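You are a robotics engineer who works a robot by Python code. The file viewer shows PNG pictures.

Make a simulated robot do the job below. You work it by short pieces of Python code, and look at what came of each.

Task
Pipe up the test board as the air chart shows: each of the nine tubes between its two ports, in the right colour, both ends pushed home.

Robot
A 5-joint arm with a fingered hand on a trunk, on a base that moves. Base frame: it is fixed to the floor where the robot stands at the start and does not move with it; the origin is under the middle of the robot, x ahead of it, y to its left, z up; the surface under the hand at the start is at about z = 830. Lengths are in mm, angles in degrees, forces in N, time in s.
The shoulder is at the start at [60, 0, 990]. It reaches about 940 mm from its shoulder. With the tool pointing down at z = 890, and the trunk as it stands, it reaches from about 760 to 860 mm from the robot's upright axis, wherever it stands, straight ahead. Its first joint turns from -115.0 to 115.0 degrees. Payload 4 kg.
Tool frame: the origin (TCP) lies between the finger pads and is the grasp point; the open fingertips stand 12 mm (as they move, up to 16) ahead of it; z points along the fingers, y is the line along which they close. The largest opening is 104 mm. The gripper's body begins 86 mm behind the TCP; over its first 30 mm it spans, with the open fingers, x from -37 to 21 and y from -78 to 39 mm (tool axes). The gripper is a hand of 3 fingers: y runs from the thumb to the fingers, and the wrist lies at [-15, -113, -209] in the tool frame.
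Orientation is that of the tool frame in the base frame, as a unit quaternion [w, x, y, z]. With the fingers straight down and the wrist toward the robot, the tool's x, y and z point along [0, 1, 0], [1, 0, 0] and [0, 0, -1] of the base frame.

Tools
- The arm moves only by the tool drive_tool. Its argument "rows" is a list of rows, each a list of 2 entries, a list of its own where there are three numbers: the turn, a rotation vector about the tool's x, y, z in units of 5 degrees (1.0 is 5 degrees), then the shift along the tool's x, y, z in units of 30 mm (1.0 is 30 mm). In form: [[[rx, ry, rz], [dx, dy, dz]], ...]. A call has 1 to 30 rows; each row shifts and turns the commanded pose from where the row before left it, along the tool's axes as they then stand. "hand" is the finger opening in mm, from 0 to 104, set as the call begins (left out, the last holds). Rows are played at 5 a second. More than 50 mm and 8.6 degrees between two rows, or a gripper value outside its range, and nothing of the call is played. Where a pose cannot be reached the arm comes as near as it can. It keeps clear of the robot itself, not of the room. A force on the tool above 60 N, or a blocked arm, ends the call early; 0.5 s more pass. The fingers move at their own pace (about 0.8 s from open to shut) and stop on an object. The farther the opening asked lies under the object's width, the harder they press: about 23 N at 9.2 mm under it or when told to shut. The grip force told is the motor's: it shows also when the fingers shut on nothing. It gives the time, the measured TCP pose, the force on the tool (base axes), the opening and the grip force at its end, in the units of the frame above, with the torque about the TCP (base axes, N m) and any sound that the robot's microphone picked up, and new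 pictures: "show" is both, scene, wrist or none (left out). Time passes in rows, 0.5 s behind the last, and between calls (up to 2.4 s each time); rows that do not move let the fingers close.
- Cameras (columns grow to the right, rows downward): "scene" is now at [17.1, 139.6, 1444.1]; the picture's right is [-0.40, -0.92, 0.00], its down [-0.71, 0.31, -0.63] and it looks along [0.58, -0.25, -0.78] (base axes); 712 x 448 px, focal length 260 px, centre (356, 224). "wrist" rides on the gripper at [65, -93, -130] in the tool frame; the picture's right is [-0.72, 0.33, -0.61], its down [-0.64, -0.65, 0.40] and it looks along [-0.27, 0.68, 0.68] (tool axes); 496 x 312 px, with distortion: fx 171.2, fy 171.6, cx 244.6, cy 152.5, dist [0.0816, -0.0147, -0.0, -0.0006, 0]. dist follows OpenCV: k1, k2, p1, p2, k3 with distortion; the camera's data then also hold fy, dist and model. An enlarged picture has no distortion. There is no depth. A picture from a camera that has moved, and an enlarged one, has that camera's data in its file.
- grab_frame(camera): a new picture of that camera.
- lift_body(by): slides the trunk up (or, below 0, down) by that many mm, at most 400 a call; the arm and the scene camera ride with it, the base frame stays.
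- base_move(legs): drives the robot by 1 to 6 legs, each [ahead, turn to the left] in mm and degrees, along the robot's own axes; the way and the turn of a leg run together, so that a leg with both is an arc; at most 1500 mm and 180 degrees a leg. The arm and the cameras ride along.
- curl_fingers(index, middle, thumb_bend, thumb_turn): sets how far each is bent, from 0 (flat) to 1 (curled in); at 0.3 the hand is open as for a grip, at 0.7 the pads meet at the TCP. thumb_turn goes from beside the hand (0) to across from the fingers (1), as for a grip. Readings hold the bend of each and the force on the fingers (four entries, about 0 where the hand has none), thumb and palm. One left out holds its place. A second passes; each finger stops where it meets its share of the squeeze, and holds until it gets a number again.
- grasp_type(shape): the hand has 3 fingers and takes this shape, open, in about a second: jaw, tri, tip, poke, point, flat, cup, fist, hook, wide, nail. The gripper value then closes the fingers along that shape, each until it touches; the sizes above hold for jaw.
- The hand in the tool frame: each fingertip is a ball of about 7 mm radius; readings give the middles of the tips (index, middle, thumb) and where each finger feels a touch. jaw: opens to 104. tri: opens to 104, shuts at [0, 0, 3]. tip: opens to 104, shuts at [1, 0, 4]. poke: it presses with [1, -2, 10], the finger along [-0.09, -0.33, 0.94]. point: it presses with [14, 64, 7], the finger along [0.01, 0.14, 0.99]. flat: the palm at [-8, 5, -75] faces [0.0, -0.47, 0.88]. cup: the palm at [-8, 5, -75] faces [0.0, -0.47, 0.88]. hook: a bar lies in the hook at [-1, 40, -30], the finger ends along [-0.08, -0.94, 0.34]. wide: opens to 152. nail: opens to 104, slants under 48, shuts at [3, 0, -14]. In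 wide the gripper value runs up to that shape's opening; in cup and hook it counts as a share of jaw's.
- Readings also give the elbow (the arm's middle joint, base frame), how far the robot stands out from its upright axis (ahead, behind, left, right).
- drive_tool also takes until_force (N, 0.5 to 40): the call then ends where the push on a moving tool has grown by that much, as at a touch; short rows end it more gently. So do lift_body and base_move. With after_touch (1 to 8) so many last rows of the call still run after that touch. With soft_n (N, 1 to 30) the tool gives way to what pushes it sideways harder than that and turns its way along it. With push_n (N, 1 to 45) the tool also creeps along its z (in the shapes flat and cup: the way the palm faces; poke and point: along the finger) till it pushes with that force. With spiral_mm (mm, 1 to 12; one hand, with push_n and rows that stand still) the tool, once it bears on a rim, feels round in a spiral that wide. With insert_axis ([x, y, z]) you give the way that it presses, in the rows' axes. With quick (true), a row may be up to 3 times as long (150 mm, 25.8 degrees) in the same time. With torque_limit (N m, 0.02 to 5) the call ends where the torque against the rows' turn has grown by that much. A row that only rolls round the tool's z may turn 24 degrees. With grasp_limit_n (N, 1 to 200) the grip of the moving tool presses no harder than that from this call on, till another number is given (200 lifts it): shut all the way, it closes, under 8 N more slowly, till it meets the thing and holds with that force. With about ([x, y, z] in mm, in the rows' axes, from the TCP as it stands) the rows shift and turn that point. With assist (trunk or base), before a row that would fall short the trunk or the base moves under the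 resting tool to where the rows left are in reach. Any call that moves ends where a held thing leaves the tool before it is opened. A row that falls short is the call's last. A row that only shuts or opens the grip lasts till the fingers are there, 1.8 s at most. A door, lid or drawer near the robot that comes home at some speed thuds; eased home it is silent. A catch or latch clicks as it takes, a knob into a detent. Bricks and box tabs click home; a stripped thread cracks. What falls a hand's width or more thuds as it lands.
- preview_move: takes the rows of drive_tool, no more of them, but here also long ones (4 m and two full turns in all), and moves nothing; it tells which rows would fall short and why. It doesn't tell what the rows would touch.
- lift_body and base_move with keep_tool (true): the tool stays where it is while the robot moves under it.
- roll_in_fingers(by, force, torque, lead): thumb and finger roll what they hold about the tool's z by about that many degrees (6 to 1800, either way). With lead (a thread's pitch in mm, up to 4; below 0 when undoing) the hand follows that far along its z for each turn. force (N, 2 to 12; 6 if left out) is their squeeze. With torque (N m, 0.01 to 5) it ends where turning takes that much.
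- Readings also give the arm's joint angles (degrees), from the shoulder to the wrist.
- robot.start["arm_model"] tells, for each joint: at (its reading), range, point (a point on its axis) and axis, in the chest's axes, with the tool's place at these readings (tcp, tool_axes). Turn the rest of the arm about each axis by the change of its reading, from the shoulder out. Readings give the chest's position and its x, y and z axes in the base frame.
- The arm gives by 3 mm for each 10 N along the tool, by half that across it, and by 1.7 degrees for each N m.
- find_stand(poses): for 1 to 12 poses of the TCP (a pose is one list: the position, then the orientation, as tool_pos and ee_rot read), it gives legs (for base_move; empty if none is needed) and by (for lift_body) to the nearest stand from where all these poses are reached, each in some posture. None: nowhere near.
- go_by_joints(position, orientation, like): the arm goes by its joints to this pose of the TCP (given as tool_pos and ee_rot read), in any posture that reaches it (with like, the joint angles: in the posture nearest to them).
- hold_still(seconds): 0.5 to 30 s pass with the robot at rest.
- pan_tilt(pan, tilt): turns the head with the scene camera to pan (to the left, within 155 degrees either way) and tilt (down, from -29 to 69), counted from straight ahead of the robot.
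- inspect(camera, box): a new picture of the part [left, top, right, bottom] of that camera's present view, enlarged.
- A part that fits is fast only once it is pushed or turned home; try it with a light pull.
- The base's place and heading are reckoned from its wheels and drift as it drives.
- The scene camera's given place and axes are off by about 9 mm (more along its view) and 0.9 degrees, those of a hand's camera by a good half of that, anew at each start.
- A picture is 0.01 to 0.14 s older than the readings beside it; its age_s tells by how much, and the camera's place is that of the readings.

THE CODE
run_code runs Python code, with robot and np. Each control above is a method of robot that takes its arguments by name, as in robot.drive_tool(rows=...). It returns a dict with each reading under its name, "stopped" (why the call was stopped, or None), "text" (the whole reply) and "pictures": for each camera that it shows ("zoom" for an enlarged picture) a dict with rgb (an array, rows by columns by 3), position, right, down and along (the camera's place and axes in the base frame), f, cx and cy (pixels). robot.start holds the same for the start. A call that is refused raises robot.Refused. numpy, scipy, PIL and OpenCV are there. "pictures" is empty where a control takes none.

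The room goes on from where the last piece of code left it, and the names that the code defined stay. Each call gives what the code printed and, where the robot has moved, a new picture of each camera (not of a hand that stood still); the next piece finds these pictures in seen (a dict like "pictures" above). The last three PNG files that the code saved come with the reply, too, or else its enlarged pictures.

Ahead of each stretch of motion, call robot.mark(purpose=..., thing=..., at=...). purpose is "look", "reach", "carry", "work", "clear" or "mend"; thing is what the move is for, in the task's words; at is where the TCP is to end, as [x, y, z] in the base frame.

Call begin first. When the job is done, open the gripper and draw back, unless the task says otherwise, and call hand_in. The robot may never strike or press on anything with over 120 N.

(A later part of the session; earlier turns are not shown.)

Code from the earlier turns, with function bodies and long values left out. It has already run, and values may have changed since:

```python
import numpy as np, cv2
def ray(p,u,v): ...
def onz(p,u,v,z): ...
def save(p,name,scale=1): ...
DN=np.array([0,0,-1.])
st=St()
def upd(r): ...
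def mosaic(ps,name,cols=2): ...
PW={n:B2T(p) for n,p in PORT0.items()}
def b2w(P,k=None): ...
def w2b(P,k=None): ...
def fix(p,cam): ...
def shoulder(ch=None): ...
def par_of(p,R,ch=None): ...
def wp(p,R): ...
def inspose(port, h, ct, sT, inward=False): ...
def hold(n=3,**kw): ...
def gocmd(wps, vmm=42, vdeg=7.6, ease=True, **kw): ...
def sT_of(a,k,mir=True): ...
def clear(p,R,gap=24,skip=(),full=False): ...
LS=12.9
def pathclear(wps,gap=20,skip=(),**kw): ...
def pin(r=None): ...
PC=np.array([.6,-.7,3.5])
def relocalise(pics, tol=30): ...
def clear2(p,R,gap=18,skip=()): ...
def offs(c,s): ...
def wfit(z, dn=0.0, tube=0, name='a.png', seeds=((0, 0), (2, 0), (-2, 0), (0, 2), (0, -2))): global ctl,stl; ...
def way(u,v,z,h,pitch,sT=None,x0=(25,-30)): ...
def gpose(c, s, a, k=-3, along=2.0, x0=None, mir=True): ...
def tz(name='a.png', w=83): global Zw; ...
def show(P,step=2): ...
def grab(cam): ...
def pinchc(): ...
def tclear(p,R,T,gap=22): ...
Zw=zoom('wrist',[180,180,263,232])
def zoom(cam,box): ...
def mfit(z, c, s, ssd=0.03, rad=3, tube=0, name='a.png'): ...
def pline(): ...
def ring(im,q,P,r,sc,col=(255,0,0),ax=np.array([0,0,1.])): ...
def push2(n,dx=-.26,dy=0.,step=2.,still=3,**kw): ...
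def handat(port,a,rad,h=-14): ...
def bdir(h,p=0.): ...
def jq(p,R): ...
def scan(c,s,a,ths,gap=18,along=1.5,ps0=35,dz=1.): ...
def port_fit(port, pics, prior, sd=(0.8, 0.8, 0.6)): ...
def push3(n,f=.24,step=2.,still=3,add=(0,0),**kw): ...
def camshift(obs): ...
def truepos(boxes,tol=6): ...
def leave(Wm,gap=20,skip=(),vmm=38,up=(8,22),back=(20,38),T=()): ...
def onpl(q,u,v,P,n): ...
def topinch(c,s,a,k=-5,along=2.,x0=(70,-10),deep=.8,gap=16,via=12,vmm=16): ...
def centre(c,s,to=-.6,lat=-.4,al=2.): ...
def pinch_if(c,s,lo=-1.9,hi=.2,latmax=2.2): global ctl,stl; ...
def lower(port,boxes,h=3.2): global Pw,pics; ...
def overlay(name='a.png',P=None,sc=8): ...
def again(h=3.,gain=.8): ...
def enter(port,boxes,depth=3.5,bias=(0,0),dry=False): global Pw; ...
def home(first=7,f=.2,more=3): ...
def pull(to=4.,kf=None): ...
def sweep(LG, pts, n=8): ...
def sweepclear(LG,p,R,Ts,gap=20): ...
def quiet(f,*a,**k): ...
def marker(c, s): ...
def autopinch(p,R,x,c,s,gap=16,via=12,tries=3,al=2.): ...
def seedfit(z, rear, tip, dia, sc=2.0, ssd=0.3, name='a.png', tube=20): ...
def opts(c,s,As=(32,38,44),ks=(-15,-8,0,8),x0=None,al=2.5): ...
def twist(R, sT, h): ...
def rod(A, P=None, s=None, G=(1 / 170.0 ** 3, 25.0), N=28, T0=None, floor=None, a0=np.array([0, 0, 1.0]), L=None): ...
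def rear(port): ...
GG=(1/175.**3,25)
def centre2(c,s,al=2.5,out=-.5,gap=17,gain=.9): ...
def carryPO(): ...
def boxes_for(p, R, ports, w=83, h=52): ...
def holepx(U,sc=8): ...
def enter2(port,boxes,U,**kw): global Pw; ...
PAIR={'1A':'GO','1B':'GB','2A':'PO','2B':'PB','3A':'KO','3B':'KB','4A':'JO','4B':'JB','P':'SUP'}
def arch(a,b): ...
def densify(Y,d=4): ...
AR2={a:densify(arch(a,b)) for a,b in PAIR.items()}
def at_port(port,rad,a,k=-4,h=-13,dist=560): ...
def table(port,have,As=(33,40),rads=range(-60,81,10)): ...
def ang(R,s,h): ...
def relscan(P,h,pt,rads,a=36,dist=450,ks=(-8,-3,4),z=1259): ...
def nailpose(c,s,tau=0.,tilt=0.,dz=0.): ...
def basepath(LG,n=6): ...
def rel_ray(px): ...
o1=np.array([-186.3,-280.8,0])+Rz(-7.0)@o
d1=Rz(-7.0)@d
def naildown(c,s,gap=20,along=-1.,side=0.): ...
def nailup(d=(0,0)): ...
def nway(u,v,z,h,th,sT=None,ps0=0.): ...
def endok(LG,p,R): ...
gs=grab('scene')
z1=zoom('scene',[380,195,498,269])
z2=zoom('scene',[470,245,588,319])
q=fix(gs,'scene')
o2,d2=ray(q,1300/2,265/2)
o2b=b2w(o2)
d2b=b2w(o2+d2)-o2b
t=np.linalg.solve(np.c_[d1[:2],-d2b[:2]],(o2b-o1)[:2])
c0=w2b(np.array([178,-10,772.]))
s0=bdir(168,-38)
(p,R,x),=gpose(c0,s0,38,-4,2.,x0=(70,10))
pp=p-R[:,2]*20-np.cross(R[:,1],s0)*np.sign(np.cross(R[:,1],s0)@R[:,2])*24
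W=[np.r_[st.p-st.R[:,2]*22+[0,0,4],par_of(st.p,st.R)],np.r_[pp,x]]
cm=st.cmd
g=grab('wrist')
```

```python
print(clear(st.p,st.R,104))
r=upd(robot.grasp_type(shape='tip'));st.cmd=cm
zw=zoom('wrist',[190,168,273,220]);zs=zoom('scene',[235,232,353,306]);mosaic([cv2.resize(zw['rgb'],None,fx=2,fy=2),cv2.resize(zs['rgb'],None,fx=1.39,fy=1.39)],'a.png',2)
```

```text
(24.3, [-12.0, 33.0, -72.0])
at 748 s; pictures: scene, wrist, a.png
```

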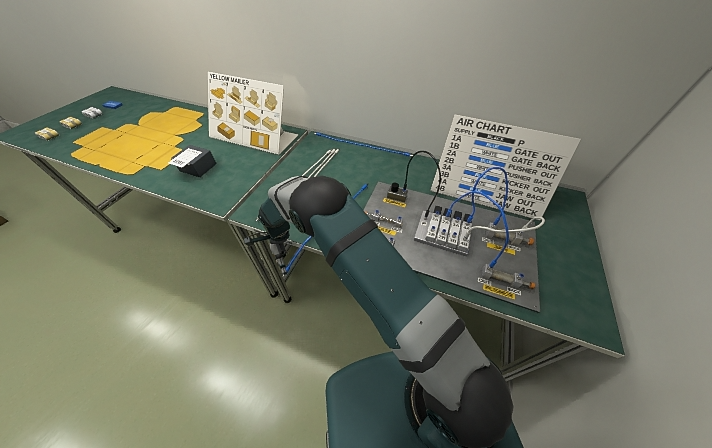

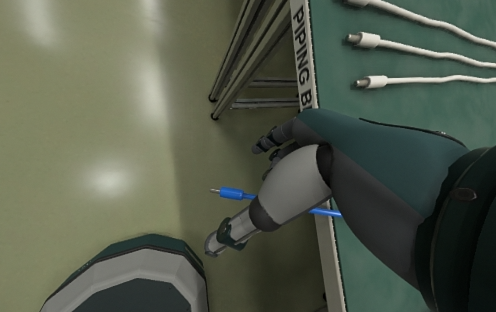

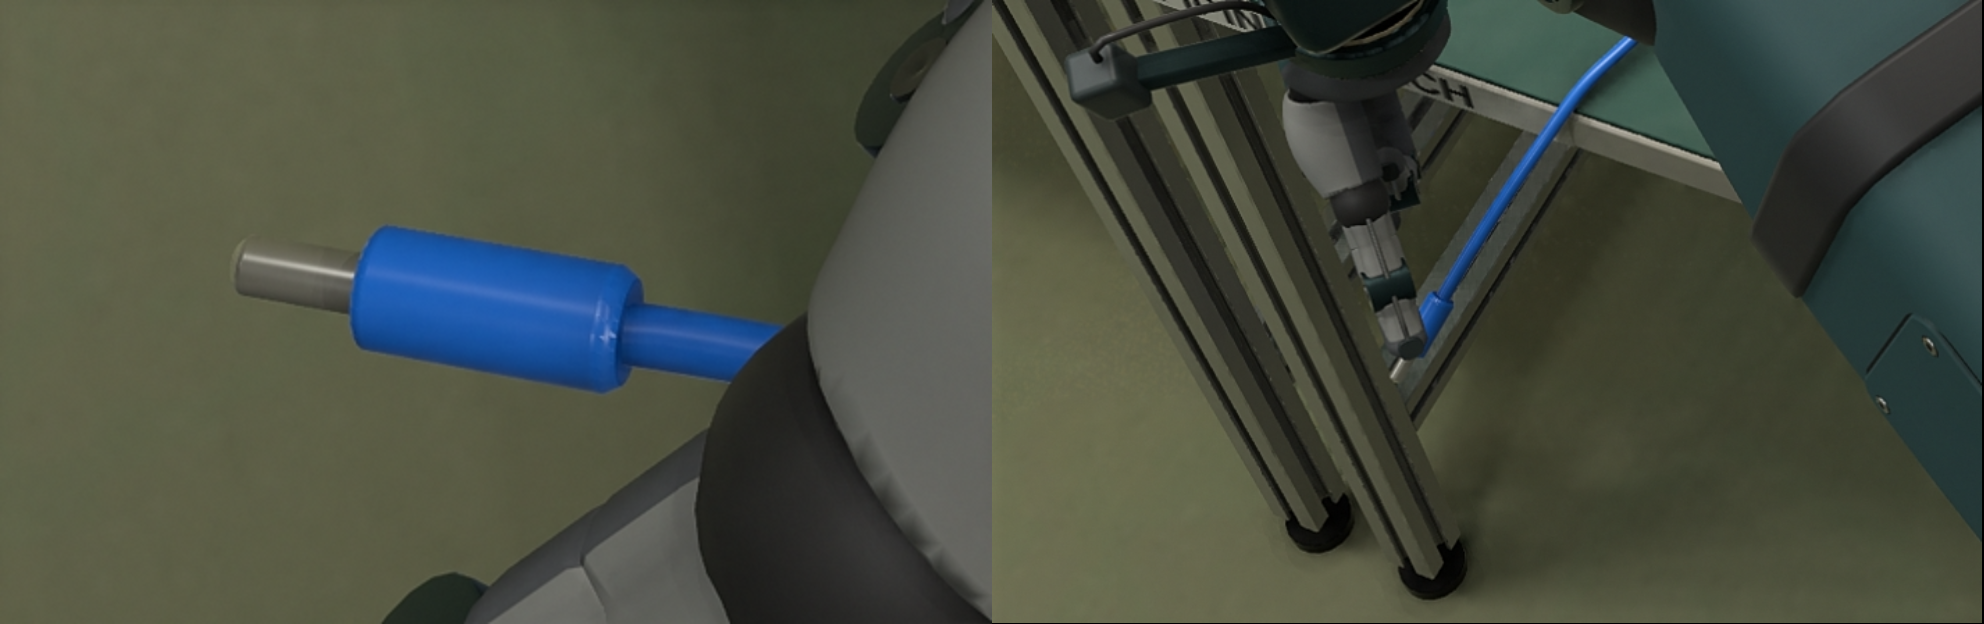

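```python
c1,s1=seedfit(zw,(622,330),(235,265),128)
def push_arch(t,poses,N=56,gap=12,EI=1340):
    # quasi-static: the arch t is pushed by the hand along poses (board-frame sphere sets)
    a,b=t,PAIR[t];B=np.array(PW[b],float)+[0,0,LS];Y,T,M=rod(rear(a),B,s=DN,G=GG,N=N);Y0=Y.copy();out=[]
    for W,rd in poses:
        def fl(Y):
            D=Y[:,None]-W[None];n=np.linalg.norm(D,axis=2);pen=rd[None]+3-n;j=pen.argmax(1);i=np.arange(len(Y));return np.maximum(pen[i,j],0)*4,-4*D[i,j]/n[i,j][:,None]
        Y,T,M=rod(rear(a),B,s=DN,G=GG,N=N,T0=T,floor=fl);pen,g=fl(Y[1:]);F=(2e-4*pen[:,None]*g).sum(0)*EI;out.append((np.linalg.norm(F),np.linalg.norm(Y-Y0,axis=1).max(),np.degrees(np.arccos(T[3,2]))))
    return out,Y
def hs(p,R,gap=12):
    d,H,W=clear(p,R,gap,full=True);H2=np.r_[H,(H[1:]+H[:-1])/2];ok=np.r_[np.ones(len(H),bool),np.linalg.norm(np.diff(H[:,:3],axis=0),axis=1)<16];W2=np.r_[W,(W[1:]+W[:-1])/2];return W2[ok],H2[ok,3]
import time;t0=time.time()
for rad in (-20,8,30):
    p,R=at_port('1A',rad,32);W_,rd=hs(p,R)
    offs_=[[-d,0,28+d*.25] for d in np.arange(84,0,-4)]+[[0,0,z] for z in np.arange(28,-1,-4)]
    o,Y=push_arch('P',[(W_+of,rd) for of in offs_]);print(rad,[tuple(np.round(x,1).tolist()) for x in o[::4]],time.time()-t0)
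```

```text
cost 5 n [53] c [185.37  20.11 779.75] hd 162 pitch -35 sd [0.23 0.21 0.79] [0.2 1.7] 
score 104 board [177.     2.51 779.75] hd 165 pitch -35
outward 23.5 along 14.3 toward index 3.1 skew -3 a,k [43. -4.]
-20 [(0.0, 0.0, 6.3), (0.0, 0.0, 6.3), (0.0, 5.2, 6.1), (0.2, 35.9, 10.6), (0.5, 73.7, 23.6), (0.6, 105.0, 33.5), (0.8, 127.2, 40.0), (0.2, 78.7, 18.6)] 8.66771411895752
8 [(0.0, 0.0, 6.3), (0.0, 0.0, 6.3), (0.0, 0.0, 6.3), (0.0, 1.6, 6.1), (0.3, 37.3, 12.1), (0.7, 75.5, 26.1), (1.1, 95.1, 37.7), (0.2, 70.4, 18.3)] 14.321837663650513
30 [(0.0, 0.0, 6.3), (0.0, 0.0, 6.3), (0.0, 0.0, 6.3), (0.0, 0.0, 6.3), (0.1, 8.3, 3.7), (0.6, 39.1, 15.7), (1.0, 56.9, 26.1), (2.5, 49.0, 36.4)] 21.317986011505127
at 748 s; pictures: a.png
```

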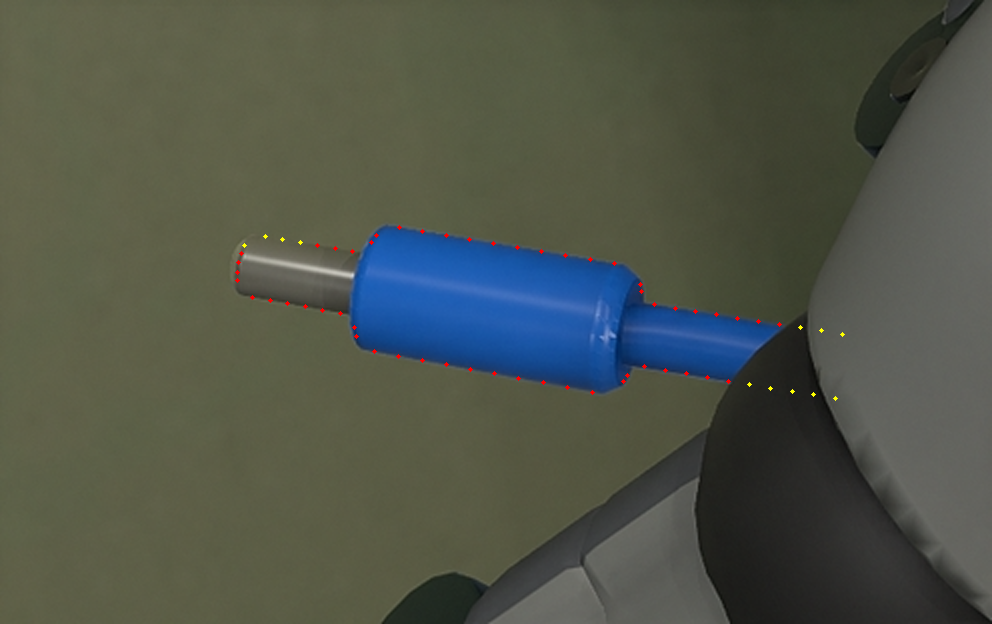

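```python
(p,R,x),=gpose(c1,s1,36,-4,2.5,x0=(80,15));print(x,clear2(p,R,20),jq(p,R))
n_=np.cross(R[:,1],s1);n_/=np.linalg.norm(n_);n_*=np.sign(n_@R[:,2])
def approach(p,R,x,c,s,gap=21,back=13):
    n_=np.cross(R[:,1],s);n_/=np.linalg.norm(n_);n_*=np.sign(n_@R[:,2]);e=st.p-st.cmd[0] if st.cmd is not None else np.zeros(3)
    gocmd([np.r_[p-n_*back-s*2-.5*e,x],np.r_[p-.5*e,x]],vmm=12,vdeg=4,hand=gap,grasp_limit_n=12);hold(1);tz('b.png');c,s=mfit(Zw,c,s,ssd=.03);print('mark %.1f'%marker(c,s));return c,s
c2,s2=approach(p,R,x,c1,s1)
```

```text
[106.    41.13] (65.8, -5.0, [-3.0, 26.0, -82.0]) (True, [-32, 78, 47, 70, 41])
t 751 stop None pos [188.   22.2 782.8] err [-2.42  2.04 -0.31] rot err 0.4 F [-4.2, 2.2, 0.7] gap 20.4 grip 0.2
t 752 None gap 20.4 grip 0.1 [0.1, 0.1, 0.1, 0.1, 0.0, 3.6] [[0.0, 17.1, 4.4], [-8.7, -4.2, -46.3], [0.4, -18.2, 3.1]] None [-3.74, 1.45, 0.61]
cost 4 n [44] c [186.65  21.96 781.69] hd 162 pitch -34 sd [0.08 0.43 0.62] [0.4 0.9] 
score 93
outward -1.1 along -1.6 toward index 0.7 skew -4 a,k [36. -5.]
mark -1.2
at 752 s; pictures: scene, wrist, b.png, a.png
```

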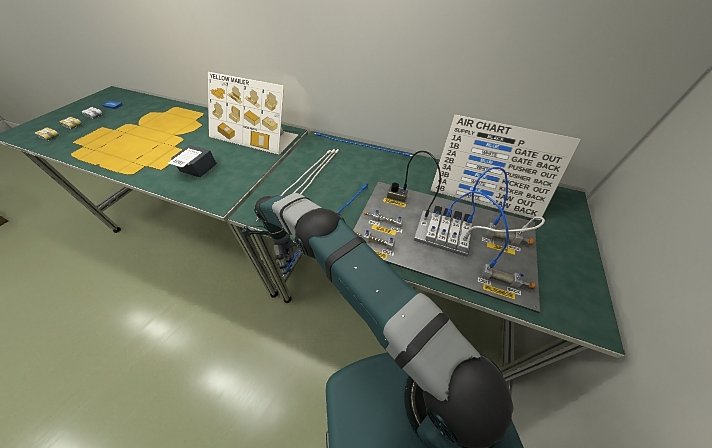

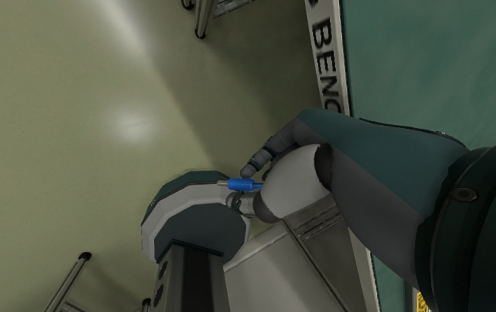

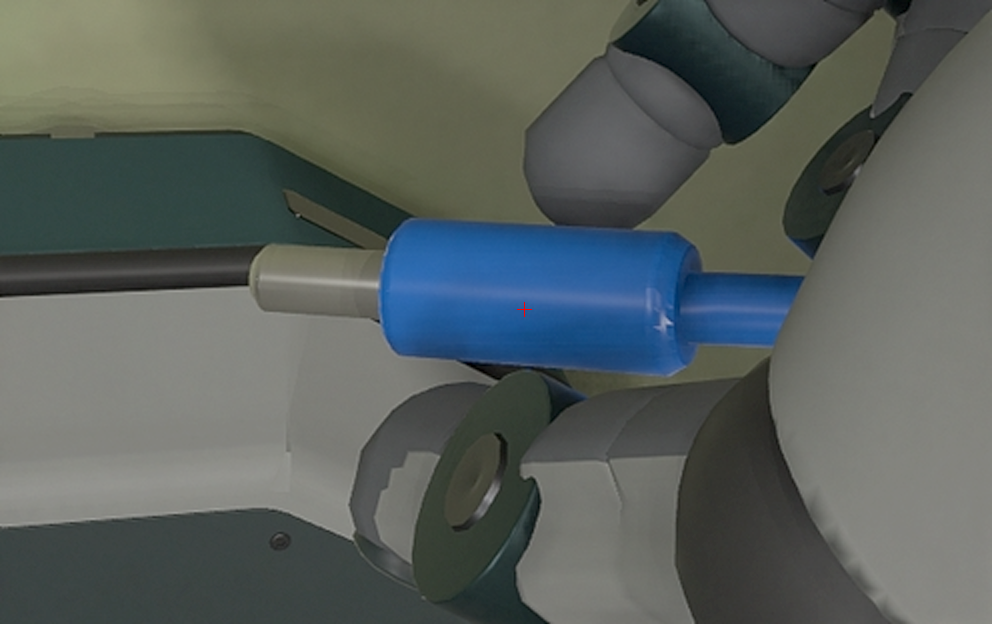

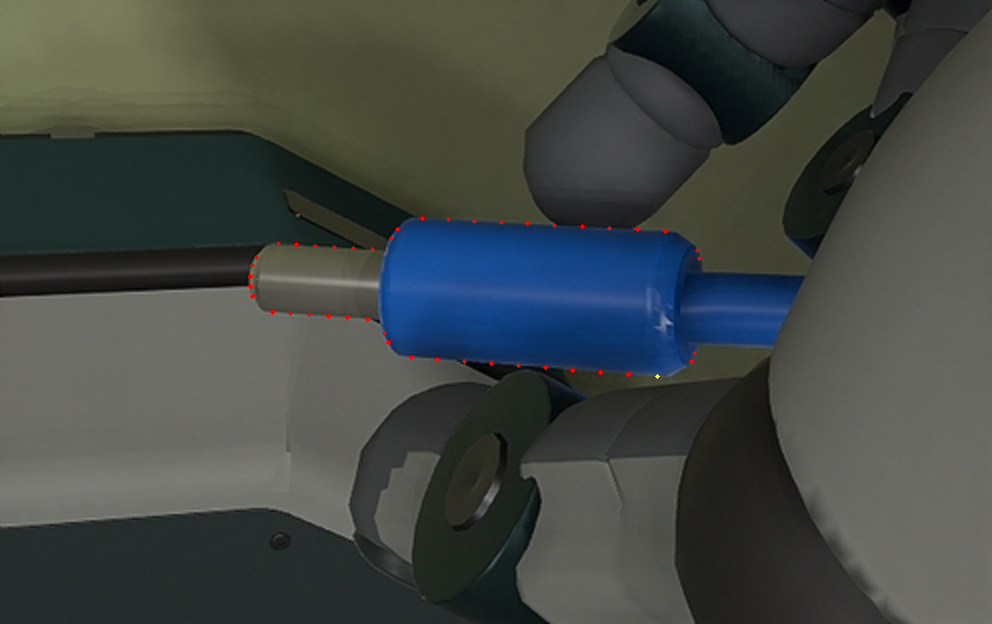

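```python
for a,k in ((38,-5),(39,-5),(40,-5),(41,-4)):
    for p,R,x in gpose(c2,s2,a,k,1.5,x0=(95,30)): print(a,k,x,clear2(p,R,20),jq(p,R))
```

```text
38 -5 [94.77 31.54] (63.8, 3.4, [-3.0, 26.0, -82.0]) (True, [-32, 69, 65, 51, 32])
39 -5 [91.63 28.56] (63.7, 6.6, [-3.0, 26.0, -82.0]) (True, [-32, 67, 69, 46, 29])
40 -5 [88.87 25.91] (63.7, 9.9, [-3.0, 26.0, -82.0]) (True, [-32, 65, 72, 41, 26])
41 -4 [89.55 24.72] (64.2, 10.4, [-3.0, 26.0, -82.0]) (True, [-32, 66, 71, 43, 25])
at 752 s; pictures: none, as the robot has not moved
```

```python
(p,R,x),=gpose(c2,s2,39,-5,1.5,x0=(95,30))
robot.mark(purpose='mend',thing='blue tube for 1A–GATE OUT, hanging plug',at=p.round().tolist())
gocmd([np.r_[p,x]],vmm=12,vdeg=4,hand=18);hold(1);tz('b.png');c2,s2=mfit(Zw,c2,s2,ssd=.03);print('mark %.1f'%marker(c2,s2))
stl=sT_of(38,-4);ctl=PC+1.5*stl
def carry1A():
    return [way(195,-25,880,178,-45,x0=(88,20)),way(250,-160,965,-150,-60,x0=(70,-10)),way(335,-345,1005,-112,-76,x0=(45,-30)),way(440,-425,985,-88,-86,x0=(40,-45)),wp(*inspose('1A',14,ctl,stl))]
W=carry1A();print([w[3:].round() for w in W]);P=pathclear(W,12,vmm=32,vdeg=5);show(P,2)
for t in ('P','2A'): print(t,[tclear(a,b,AR2[t],12)[0] for a,b in P])
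```

```text
t 753 stop None pos [190.3  24.2 784.6] err [-0.17  1.74 -0.25] rot err 0.1 F [0.1, 0.1, 1.2] gap 19.2 grip 0.0
t 754 None gap 19.2 grip 0.1 [0.0, 0.0, 0.0, 0.0, 0.0, 0.0] [[-0.9, 15.6, 4.5], [-8.7, -4.2, -46.3], [0.6, -16.6, 2.9]] None [-0.12, 0.08, -0.11]
cost 2 n [32] c [184.82  22.68 780.71] hd 162 pitch -35 sd [0.17 0.37 1.08] [0.2 1.2] 
score 63
outward 1.1 along 3.2 toward index -0.9 skew -4 a,k [39. -4.]
mark 1.2
[array([73.,  2.]), array([ 65., -37.]), array([ 47., -61.]), array([ 37., -54.]), array([ 36., -49.])]
n 29 all ok True qmin [-32.   6.   0.  71.   0. -28. -61.] qmax [ 20.  65.   0. 143.   0.  43.  27.]
[10.8, 19.9, 30.8, 39.5, 47.9, 59.1, 67.3, 74.2, 81.7, 88.0, 95.6, 104.2, 113.0, 120.6, 121.7, 114.6, 114.0, 116.6, 109.9, 108.7, 111.1, 114.5, 106.7, 87.9, 75.2, 64.0, 40.8, 21.6, 15.2]
   [182.   5. 793.] True [-32.  65.  71.  43.  27.] tube dir -14 pitch -36  y-share 0.61 10.8
   [184.  -0. 823.] True [-32.  57.  81.  35.  19.] tube dir -11 pitch -38  y-share 0.71 30.8
   [189. -11. 852.] True [-32.  50.  90.  28.  11.] tube dir -7 pitch -41  y-share 0.78 47.9
   [195. -25. 880.] True [-31.  44.  97.  22.   2.] tube dir -2 pitch -45  y-share 0.82 67.3
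   [205. -50. 907.] True [-29.  38. 103.  20.  -9.] tube dir 6 pitch -49  y-share 0.83 81.7
   [221. -91. 934.] True [-26.  31. 110.  17. -21.] tube dir 17 pitch -54  y-share 0.81 95.6
   [ 243. -143.  959.] True [-22.  23. 119.  14. -34.] tube dir 27 pitch -58  y-share 0.76 113.0
   [ 265. -198.  977.] True [-16.  16. 127.   8. -44.] tube dir 36 pitch -64  y-share 0.68 121.7
   [ 287. -255.  992.] True [ -9.  10. 135.   1. -53.] tube dir 47 pitch -69  y-share 0.53 114.0
   [ 313. -310. 1002.] True [ -2.   7. 141.  -7. -59.] tube dir 61 pitch -74  y-share 0.26 109.9
   [ 347. -360. 1004.] True [  6.   7. 143. -15. -60.] tube dir 70 pitch -77  y-share -0.02 111.1
   [ 386. -398.  998.] True [ 13.  12. 141. -23. -58.] tube dir 77 pitch -82  y-share -0.29 106.7
   [ 439. -425.  985.] True [ 18.  20. 135. -28. -54.] tube dir 92 pitch -86  y-share -0.63 75.2
   [ 496. -429.  962.] True [ 20.  29. 124. -28. -51.] tube dir 96 pitch -89  y-share -0.73 40.8
   [ 526. -429.  946.] True [ 20.  34. 118. -27. -49.] tube dir -10 pitch -90  y-share 0.84 15.2
   [ 526. -429.  946.] True [ 20.  34. 118. -27. -49.] tube dir -10 pitch -90  y-share 0.84 15.2
P [440, 437, 434, 429, 423, 417, 412, 406, 397, 387, 373, 357, 340, 323, 305, 280, 255, 231, 208, 186, 161, 137, 112, 85, 55, 26, -1, -6, 0]
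2A [517, 512, 506, 499, 492, 484, 478, 470, 460, 446, 430, 410, 390, 368, 347, 327, 300, 273, 246, 218, 192, 168, 143, 113, 83, 58, 36, 21, 17]
at 754 s; pictures: scene, wrist, b.png, a.png
```

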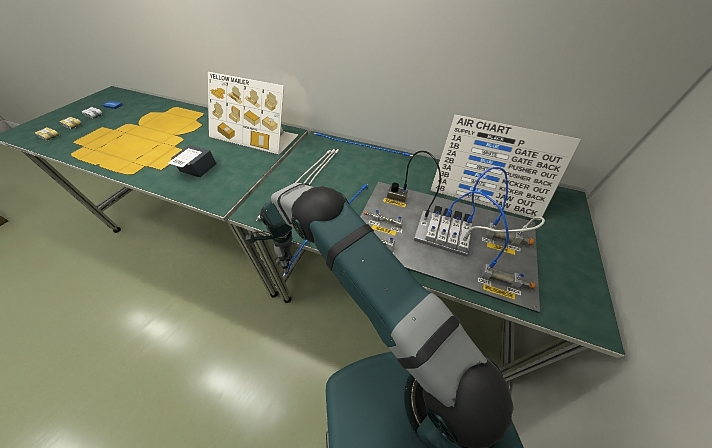

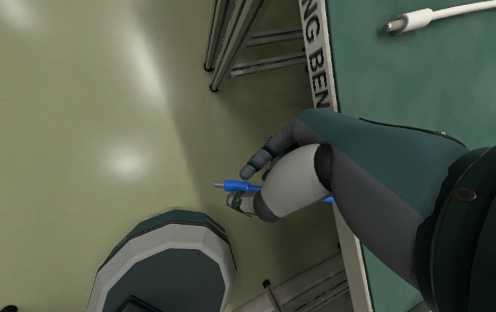

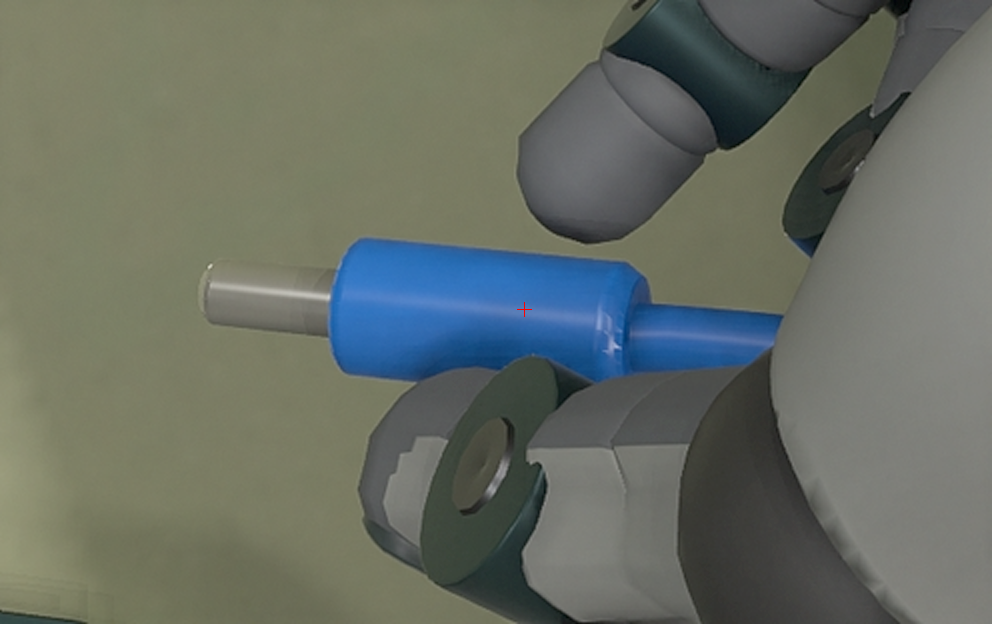

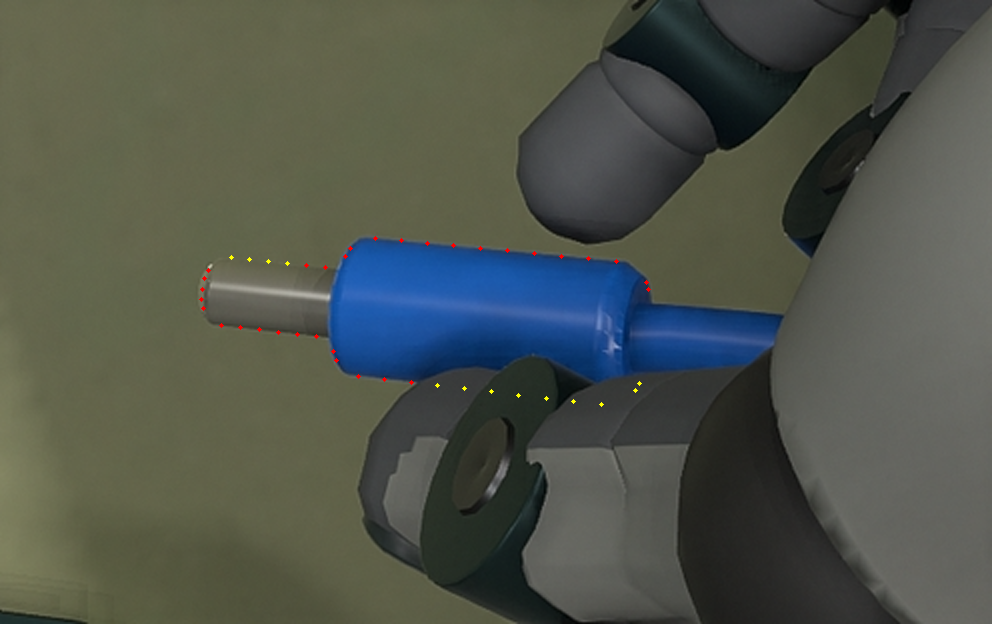

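```python
c2,s2=centre2(c2,s2,al=2.2,out=-.5,gap=18)
def pinch2(c,s,lo=-1.3,hi=.7,lat=1.8):
    global ctl,stl
    d,n_=quiet(offs,c,s);l=(c-pinchc())@pline()
    if not(lo<=d<=hi and abs(l)<lat): print('not centred');return False
    ctl=st.R.T@(c-l*pline()-st.p);stl=st.R.T@s;hold(4,hand=0,grasp_limit_n=12);pin();tz('b.png');wfit(Zw,name=None);ff=st.r['finger forces'];return min(ff[0],ff[4])>10.6
ok=pinch2(c2,s2);print(ok)
```

```text
move [-1.07 -1.32 -0.62]
cost 5 n [32] c [184.79  21.36 779.9 ] hd 162 pitch -35 sd [0.17 0.37 1.09] [0.2 1.2] 
score 62
outward 0.2 along 2.7 toward index -0.2 skew -4 a,k [39. -5.]
mark 0.1
t 756 None gap 11.3 grip 11.8 [10.2, 0.1, 0.1, 0.0, 10.4, 0.0] [[1.1, 9.4, 2.6], [-9.3, -2.9, -54.7], [0.0, -11.1, 2.2]] [[0.9, 6.5, 2.8], None, [0.2, -6.1, 3.6]] [0.02, 0.16, 0.29]
t 756.2 F 10.2 10.4 tips [1.1 9.4 2.6] [  0.  -11.1   2.2] dist 20.5 axis pt [0.47 0.11 4.13] bias [-0.17 -0.18  1.86]
cost 2 n [31] c [185.29  22.13 780.6 ] hd 162 pitch -36 sd [0.13 0.21 0.62] [0.2 1.2] 
outward -0.2 along 2.2 toward index 0.2 skew -1 a,k [38. -4.]
False
at 756 s; pictures: scene, wrist, a.png, b.png
```

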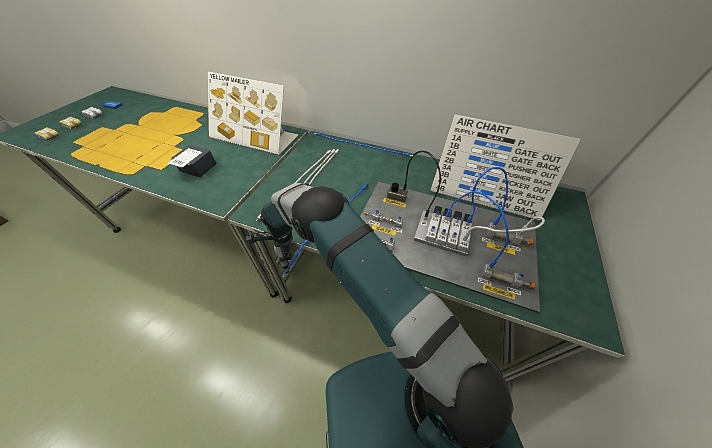

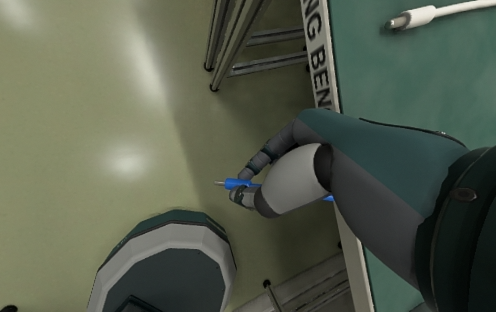

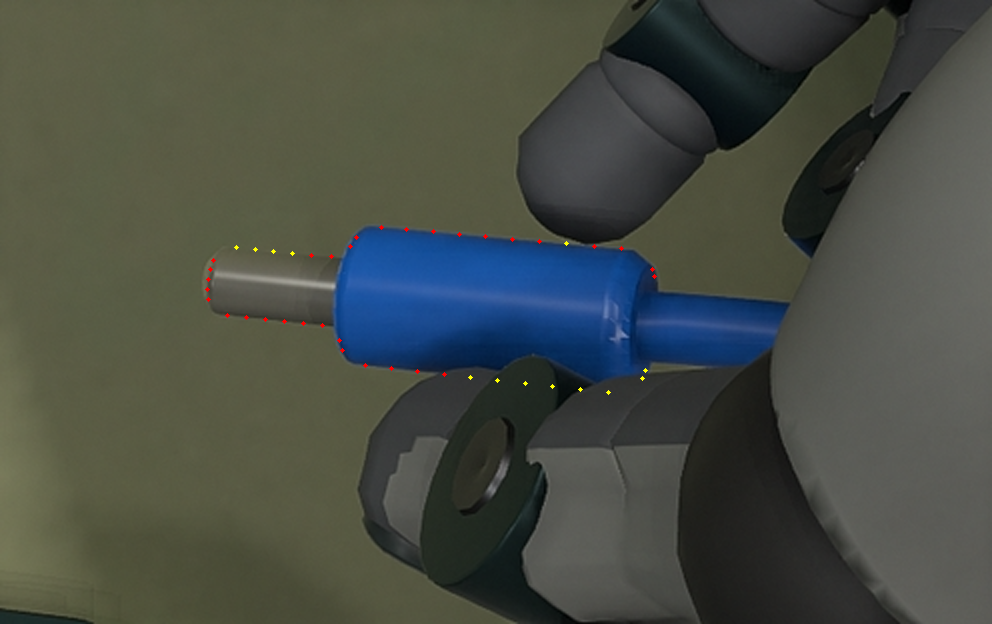

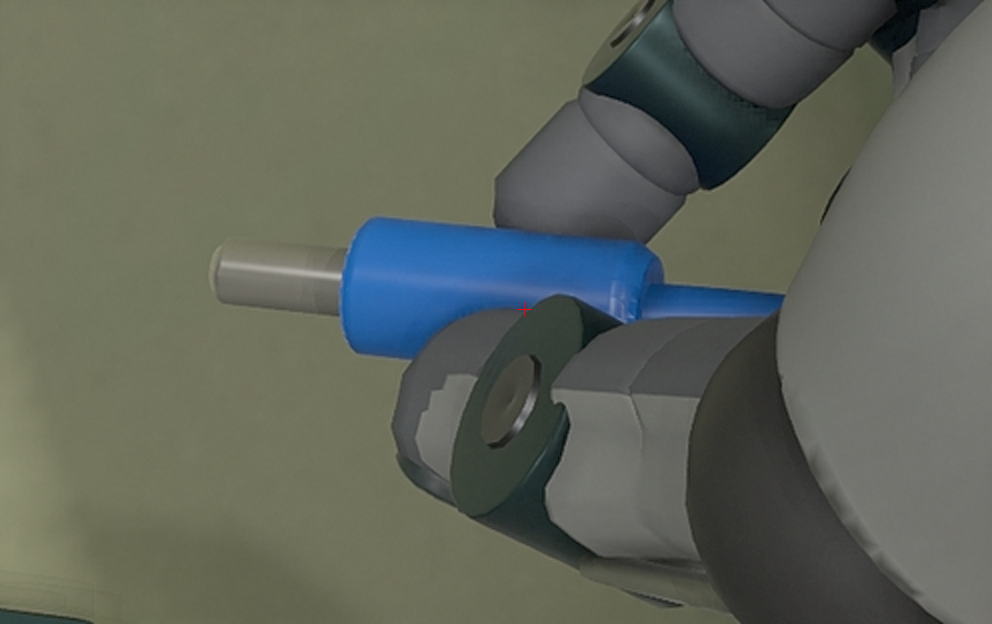

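```python
W=carry1A();W[-1]=wp(*inspose('1A',14,ctl,sT_of(35,-4)));robot.mark(purpose='carry',thing='blue tube to 1A',at=W[-1][:3].round().tolist())
st.cmd=None;gocmd(W,vmm=32,vdeg=5);pin();tz('b.png');wfit(Zw,name=None);print(boxes_for(st.p,st.R,['1A','3A','1B','2B','3B']))
```

```text
t 762 stop None pos [ 512.1 -430.4  945.4] err [ 1.75  0.31 -0.77] rot err 0.1 F [0.1, -1.1, 0.7] gap 9.2 grip 12.2
t 762.4 F 10.4 10.5 tips [1.1 9.4 2.6] [  0.6 -10.5   2.7] dist 19.9 axis pt [ 1.1  -0.29  4.79] bias [0.31 0.11 2.48]
cost 2 n [33] c [ 512.07 -430.92  939.86] hd 127 pitch -76 sd [0.55 0.1  0.27] [1.5 0.5] 
outward 0.1 along 2.6 toward index 0.3 skew -2 a,k [49. -3.]
{'1A': (array([202., 185.]), 196), '3A': (array([199., 256.]), 216), '1B': (array([140., 195.]), 142), '2B': (array([137., 250.]), 152), '3B': (array([133., 309.]), 169)}
at 763 s; pictures: scene, wrist, b.png
```

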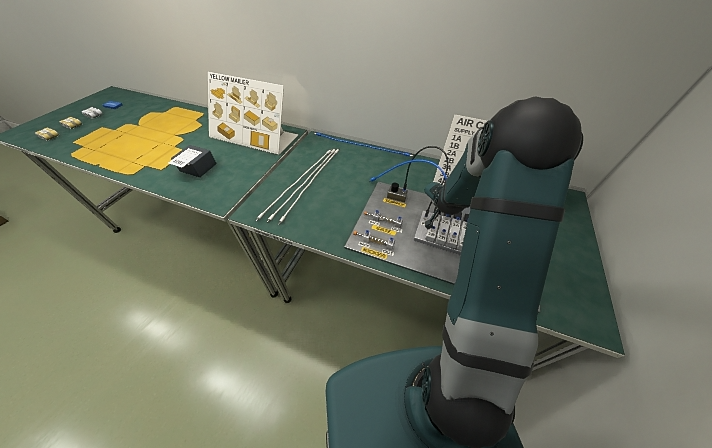

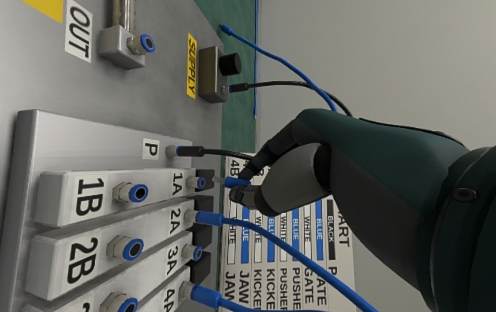

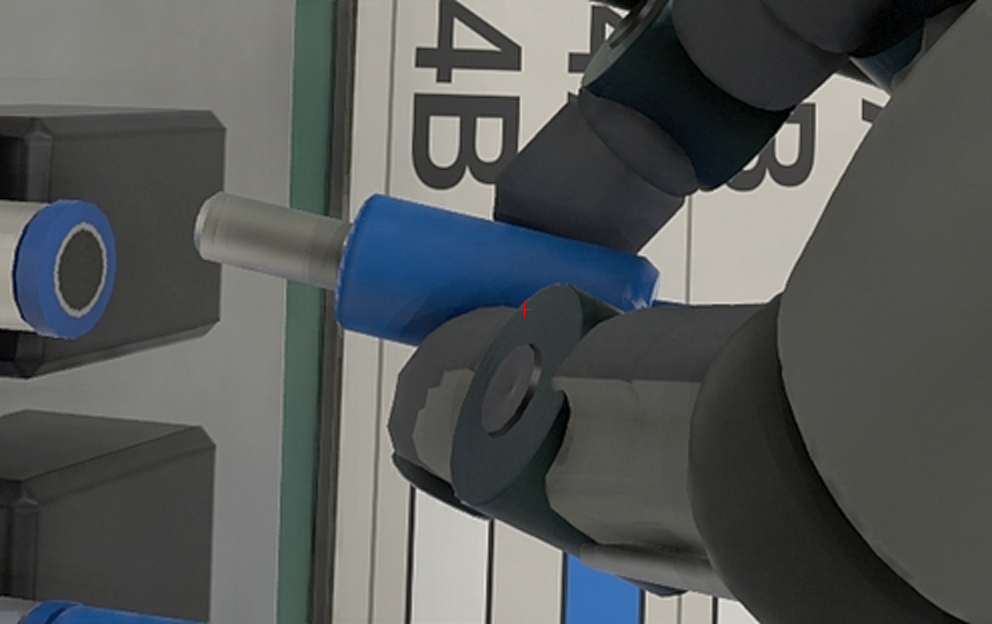

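```python
zs=zoom('scene',[355,135,473,209]);save(zs,'a.png',1.5);z2=zoom('wrist',[205,15,371,120]);save(z2,'c.png',2)
for a in (49,52):
    sT=sT_of(a,-3);p,R=inspose('1A',-13,ctl,sT);print(a,np.round(par_of(p,R)),jq(p,R),clear(p,R,12,skip=('1A',)))
```

```text
49 [ 29. -60.] (True, [20, 40, 121, -41, -60]) (10.1, [0.0, -17.0, 10.0])
52 [ 27. -62.] (True, [19, 41, 121, -45, -62]) (9.8, [0.0, -17.0, 10.0])
at 763 s; pictures: a.png, c.png
```

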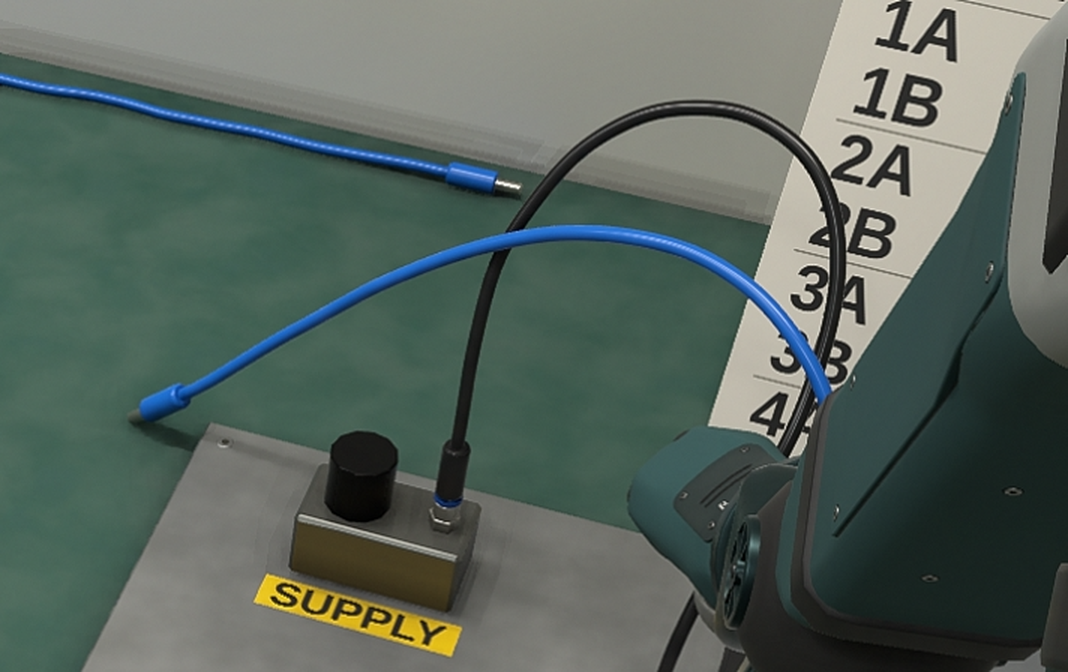

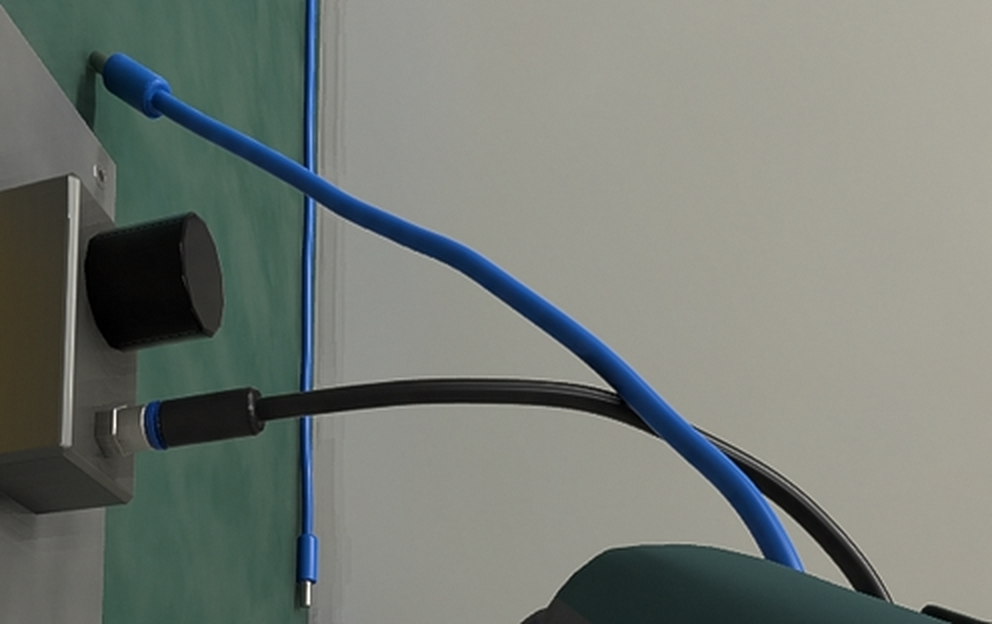

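```python
BX=[[165,159,248,211],[98,169,181,221],[96,224,179,276]]
lower('1A',BX,h=4.5);pin()
```

```text
anchor [('1A', 0.03), ('1B', 0.04), ('2B', 0.02)] [-0.66  0.61 -1.38  0.08  0.14  0.15] sd [0.28 0.25 0.29]
offset [-0.77  0.67 -1.37]
t 765 stop None pos [ 507.2 -430.   935. ] err [-0.45 -0.29 -0.56] rot err 0.3 F [0.5, -0.1, 1.5] gap 9.1 grip 12.0
cost 4 n [34] c [ 507.64 -431.48  929.94] hd 159 pitch -90 sd [0.64 0.06 0.22] [1.3 0.5] 
outward -0.3 along 2.4 toward index -0.1 skew -2 a,k [49. -3.]
px/mm x [17.  0.] y [ 11. -44.] z [41. 10.] hole at [391. 331.]
tip-hole [-2.11 -0.39  4.16] [-0.01  0.   -1.  ]
t 764.9 F 10.4 10.4 tips [1.1 9.4 2.6] [  0.6 -10.5   2.7] dist 19.9 axis pt [0.34 0.13 2.5 ] bias [-0.52 -0.03 -0.21]
at 765 s; pictures: scene, wrist, b.png, a.png
```

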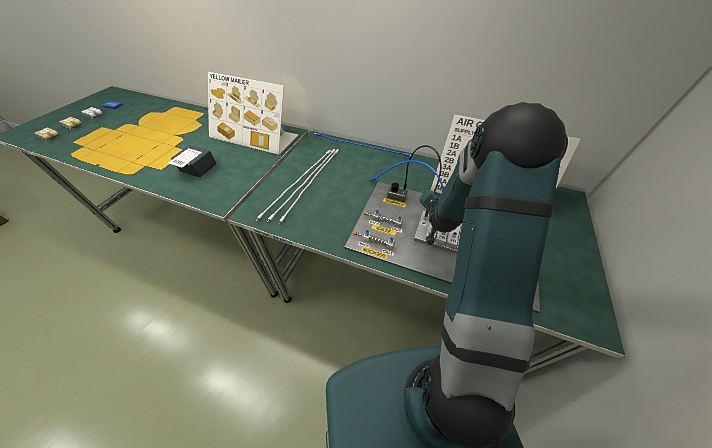

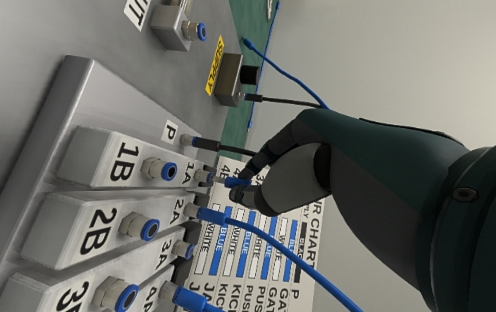

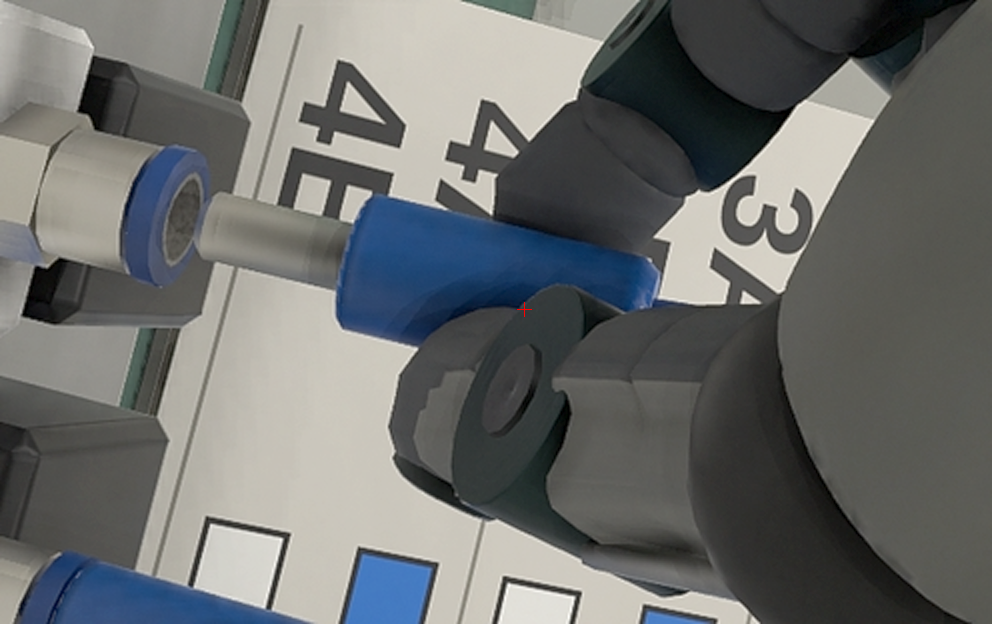

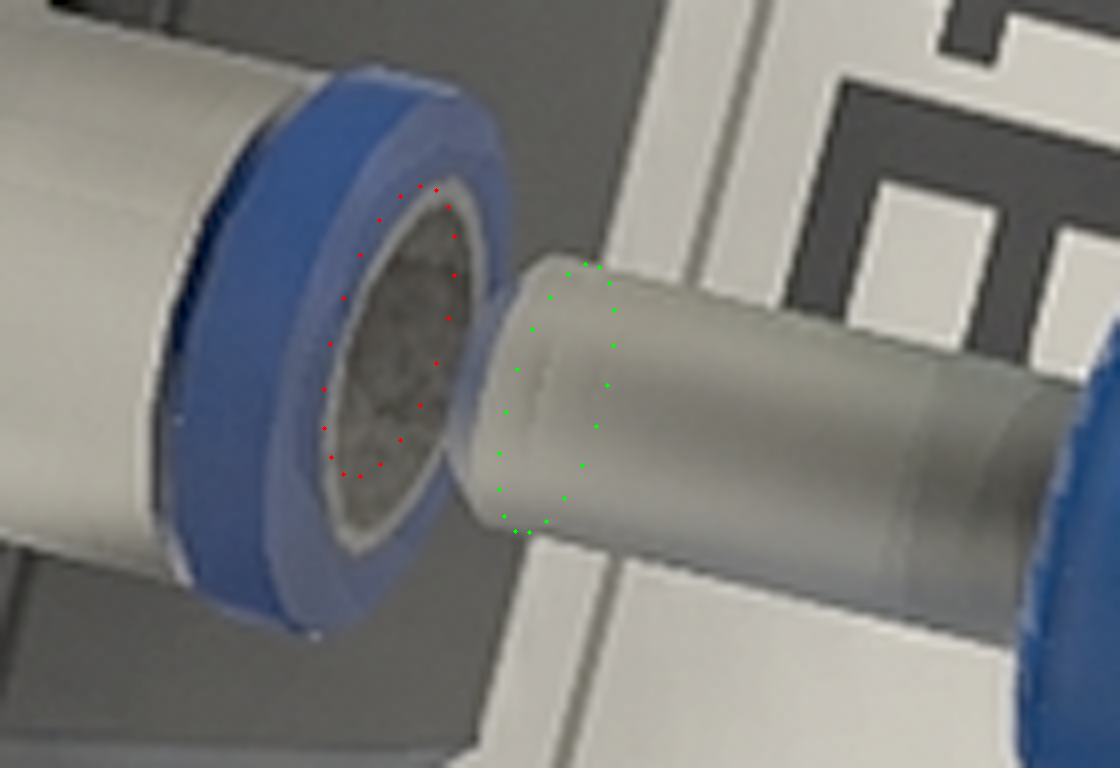

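```python
robot.mark(purpose='work',thing='blue plug into 1A',at=(st.p-[0,0,19]).round().tolist())
enter2('1A',[[125,145,208,197],[118,212,201,264]],(406,365))
```

```text
anchor [('1B', 0.03), ('3A', 0.02), ('2B', 0.01), ('1A', 0.05)] [-0.84 -0.12 -0.79  0.14  0.04  0.21] sd [0.34 0.15 0.21]
tip-hole [-2.02  0.3   3.59]
t 767 None pos [ 510.8 -429.8  928.9] F [-0.1, -0.7, 2.0] [-0.57, -0.43, 2.48] fing [10.7, 0.0, 0.0, 0.0, 10.5, 0.0] []
px/mm x [16. -0.] y [ 11. -45.] z [43. 10.] hole at [599. 437.]
[ 1.64  0.44 -2.51]
t 767.1 F 10.7 10.5 tips [1.1 9.4 2.6] [  0.6 -10.5   2.7] dist 19.9 axis pt [-0.88  0.01  3.06] bias [-1.85 -0.18  0.51]
at 767 s; pictures: scene, wrist, b.png, a.png
```

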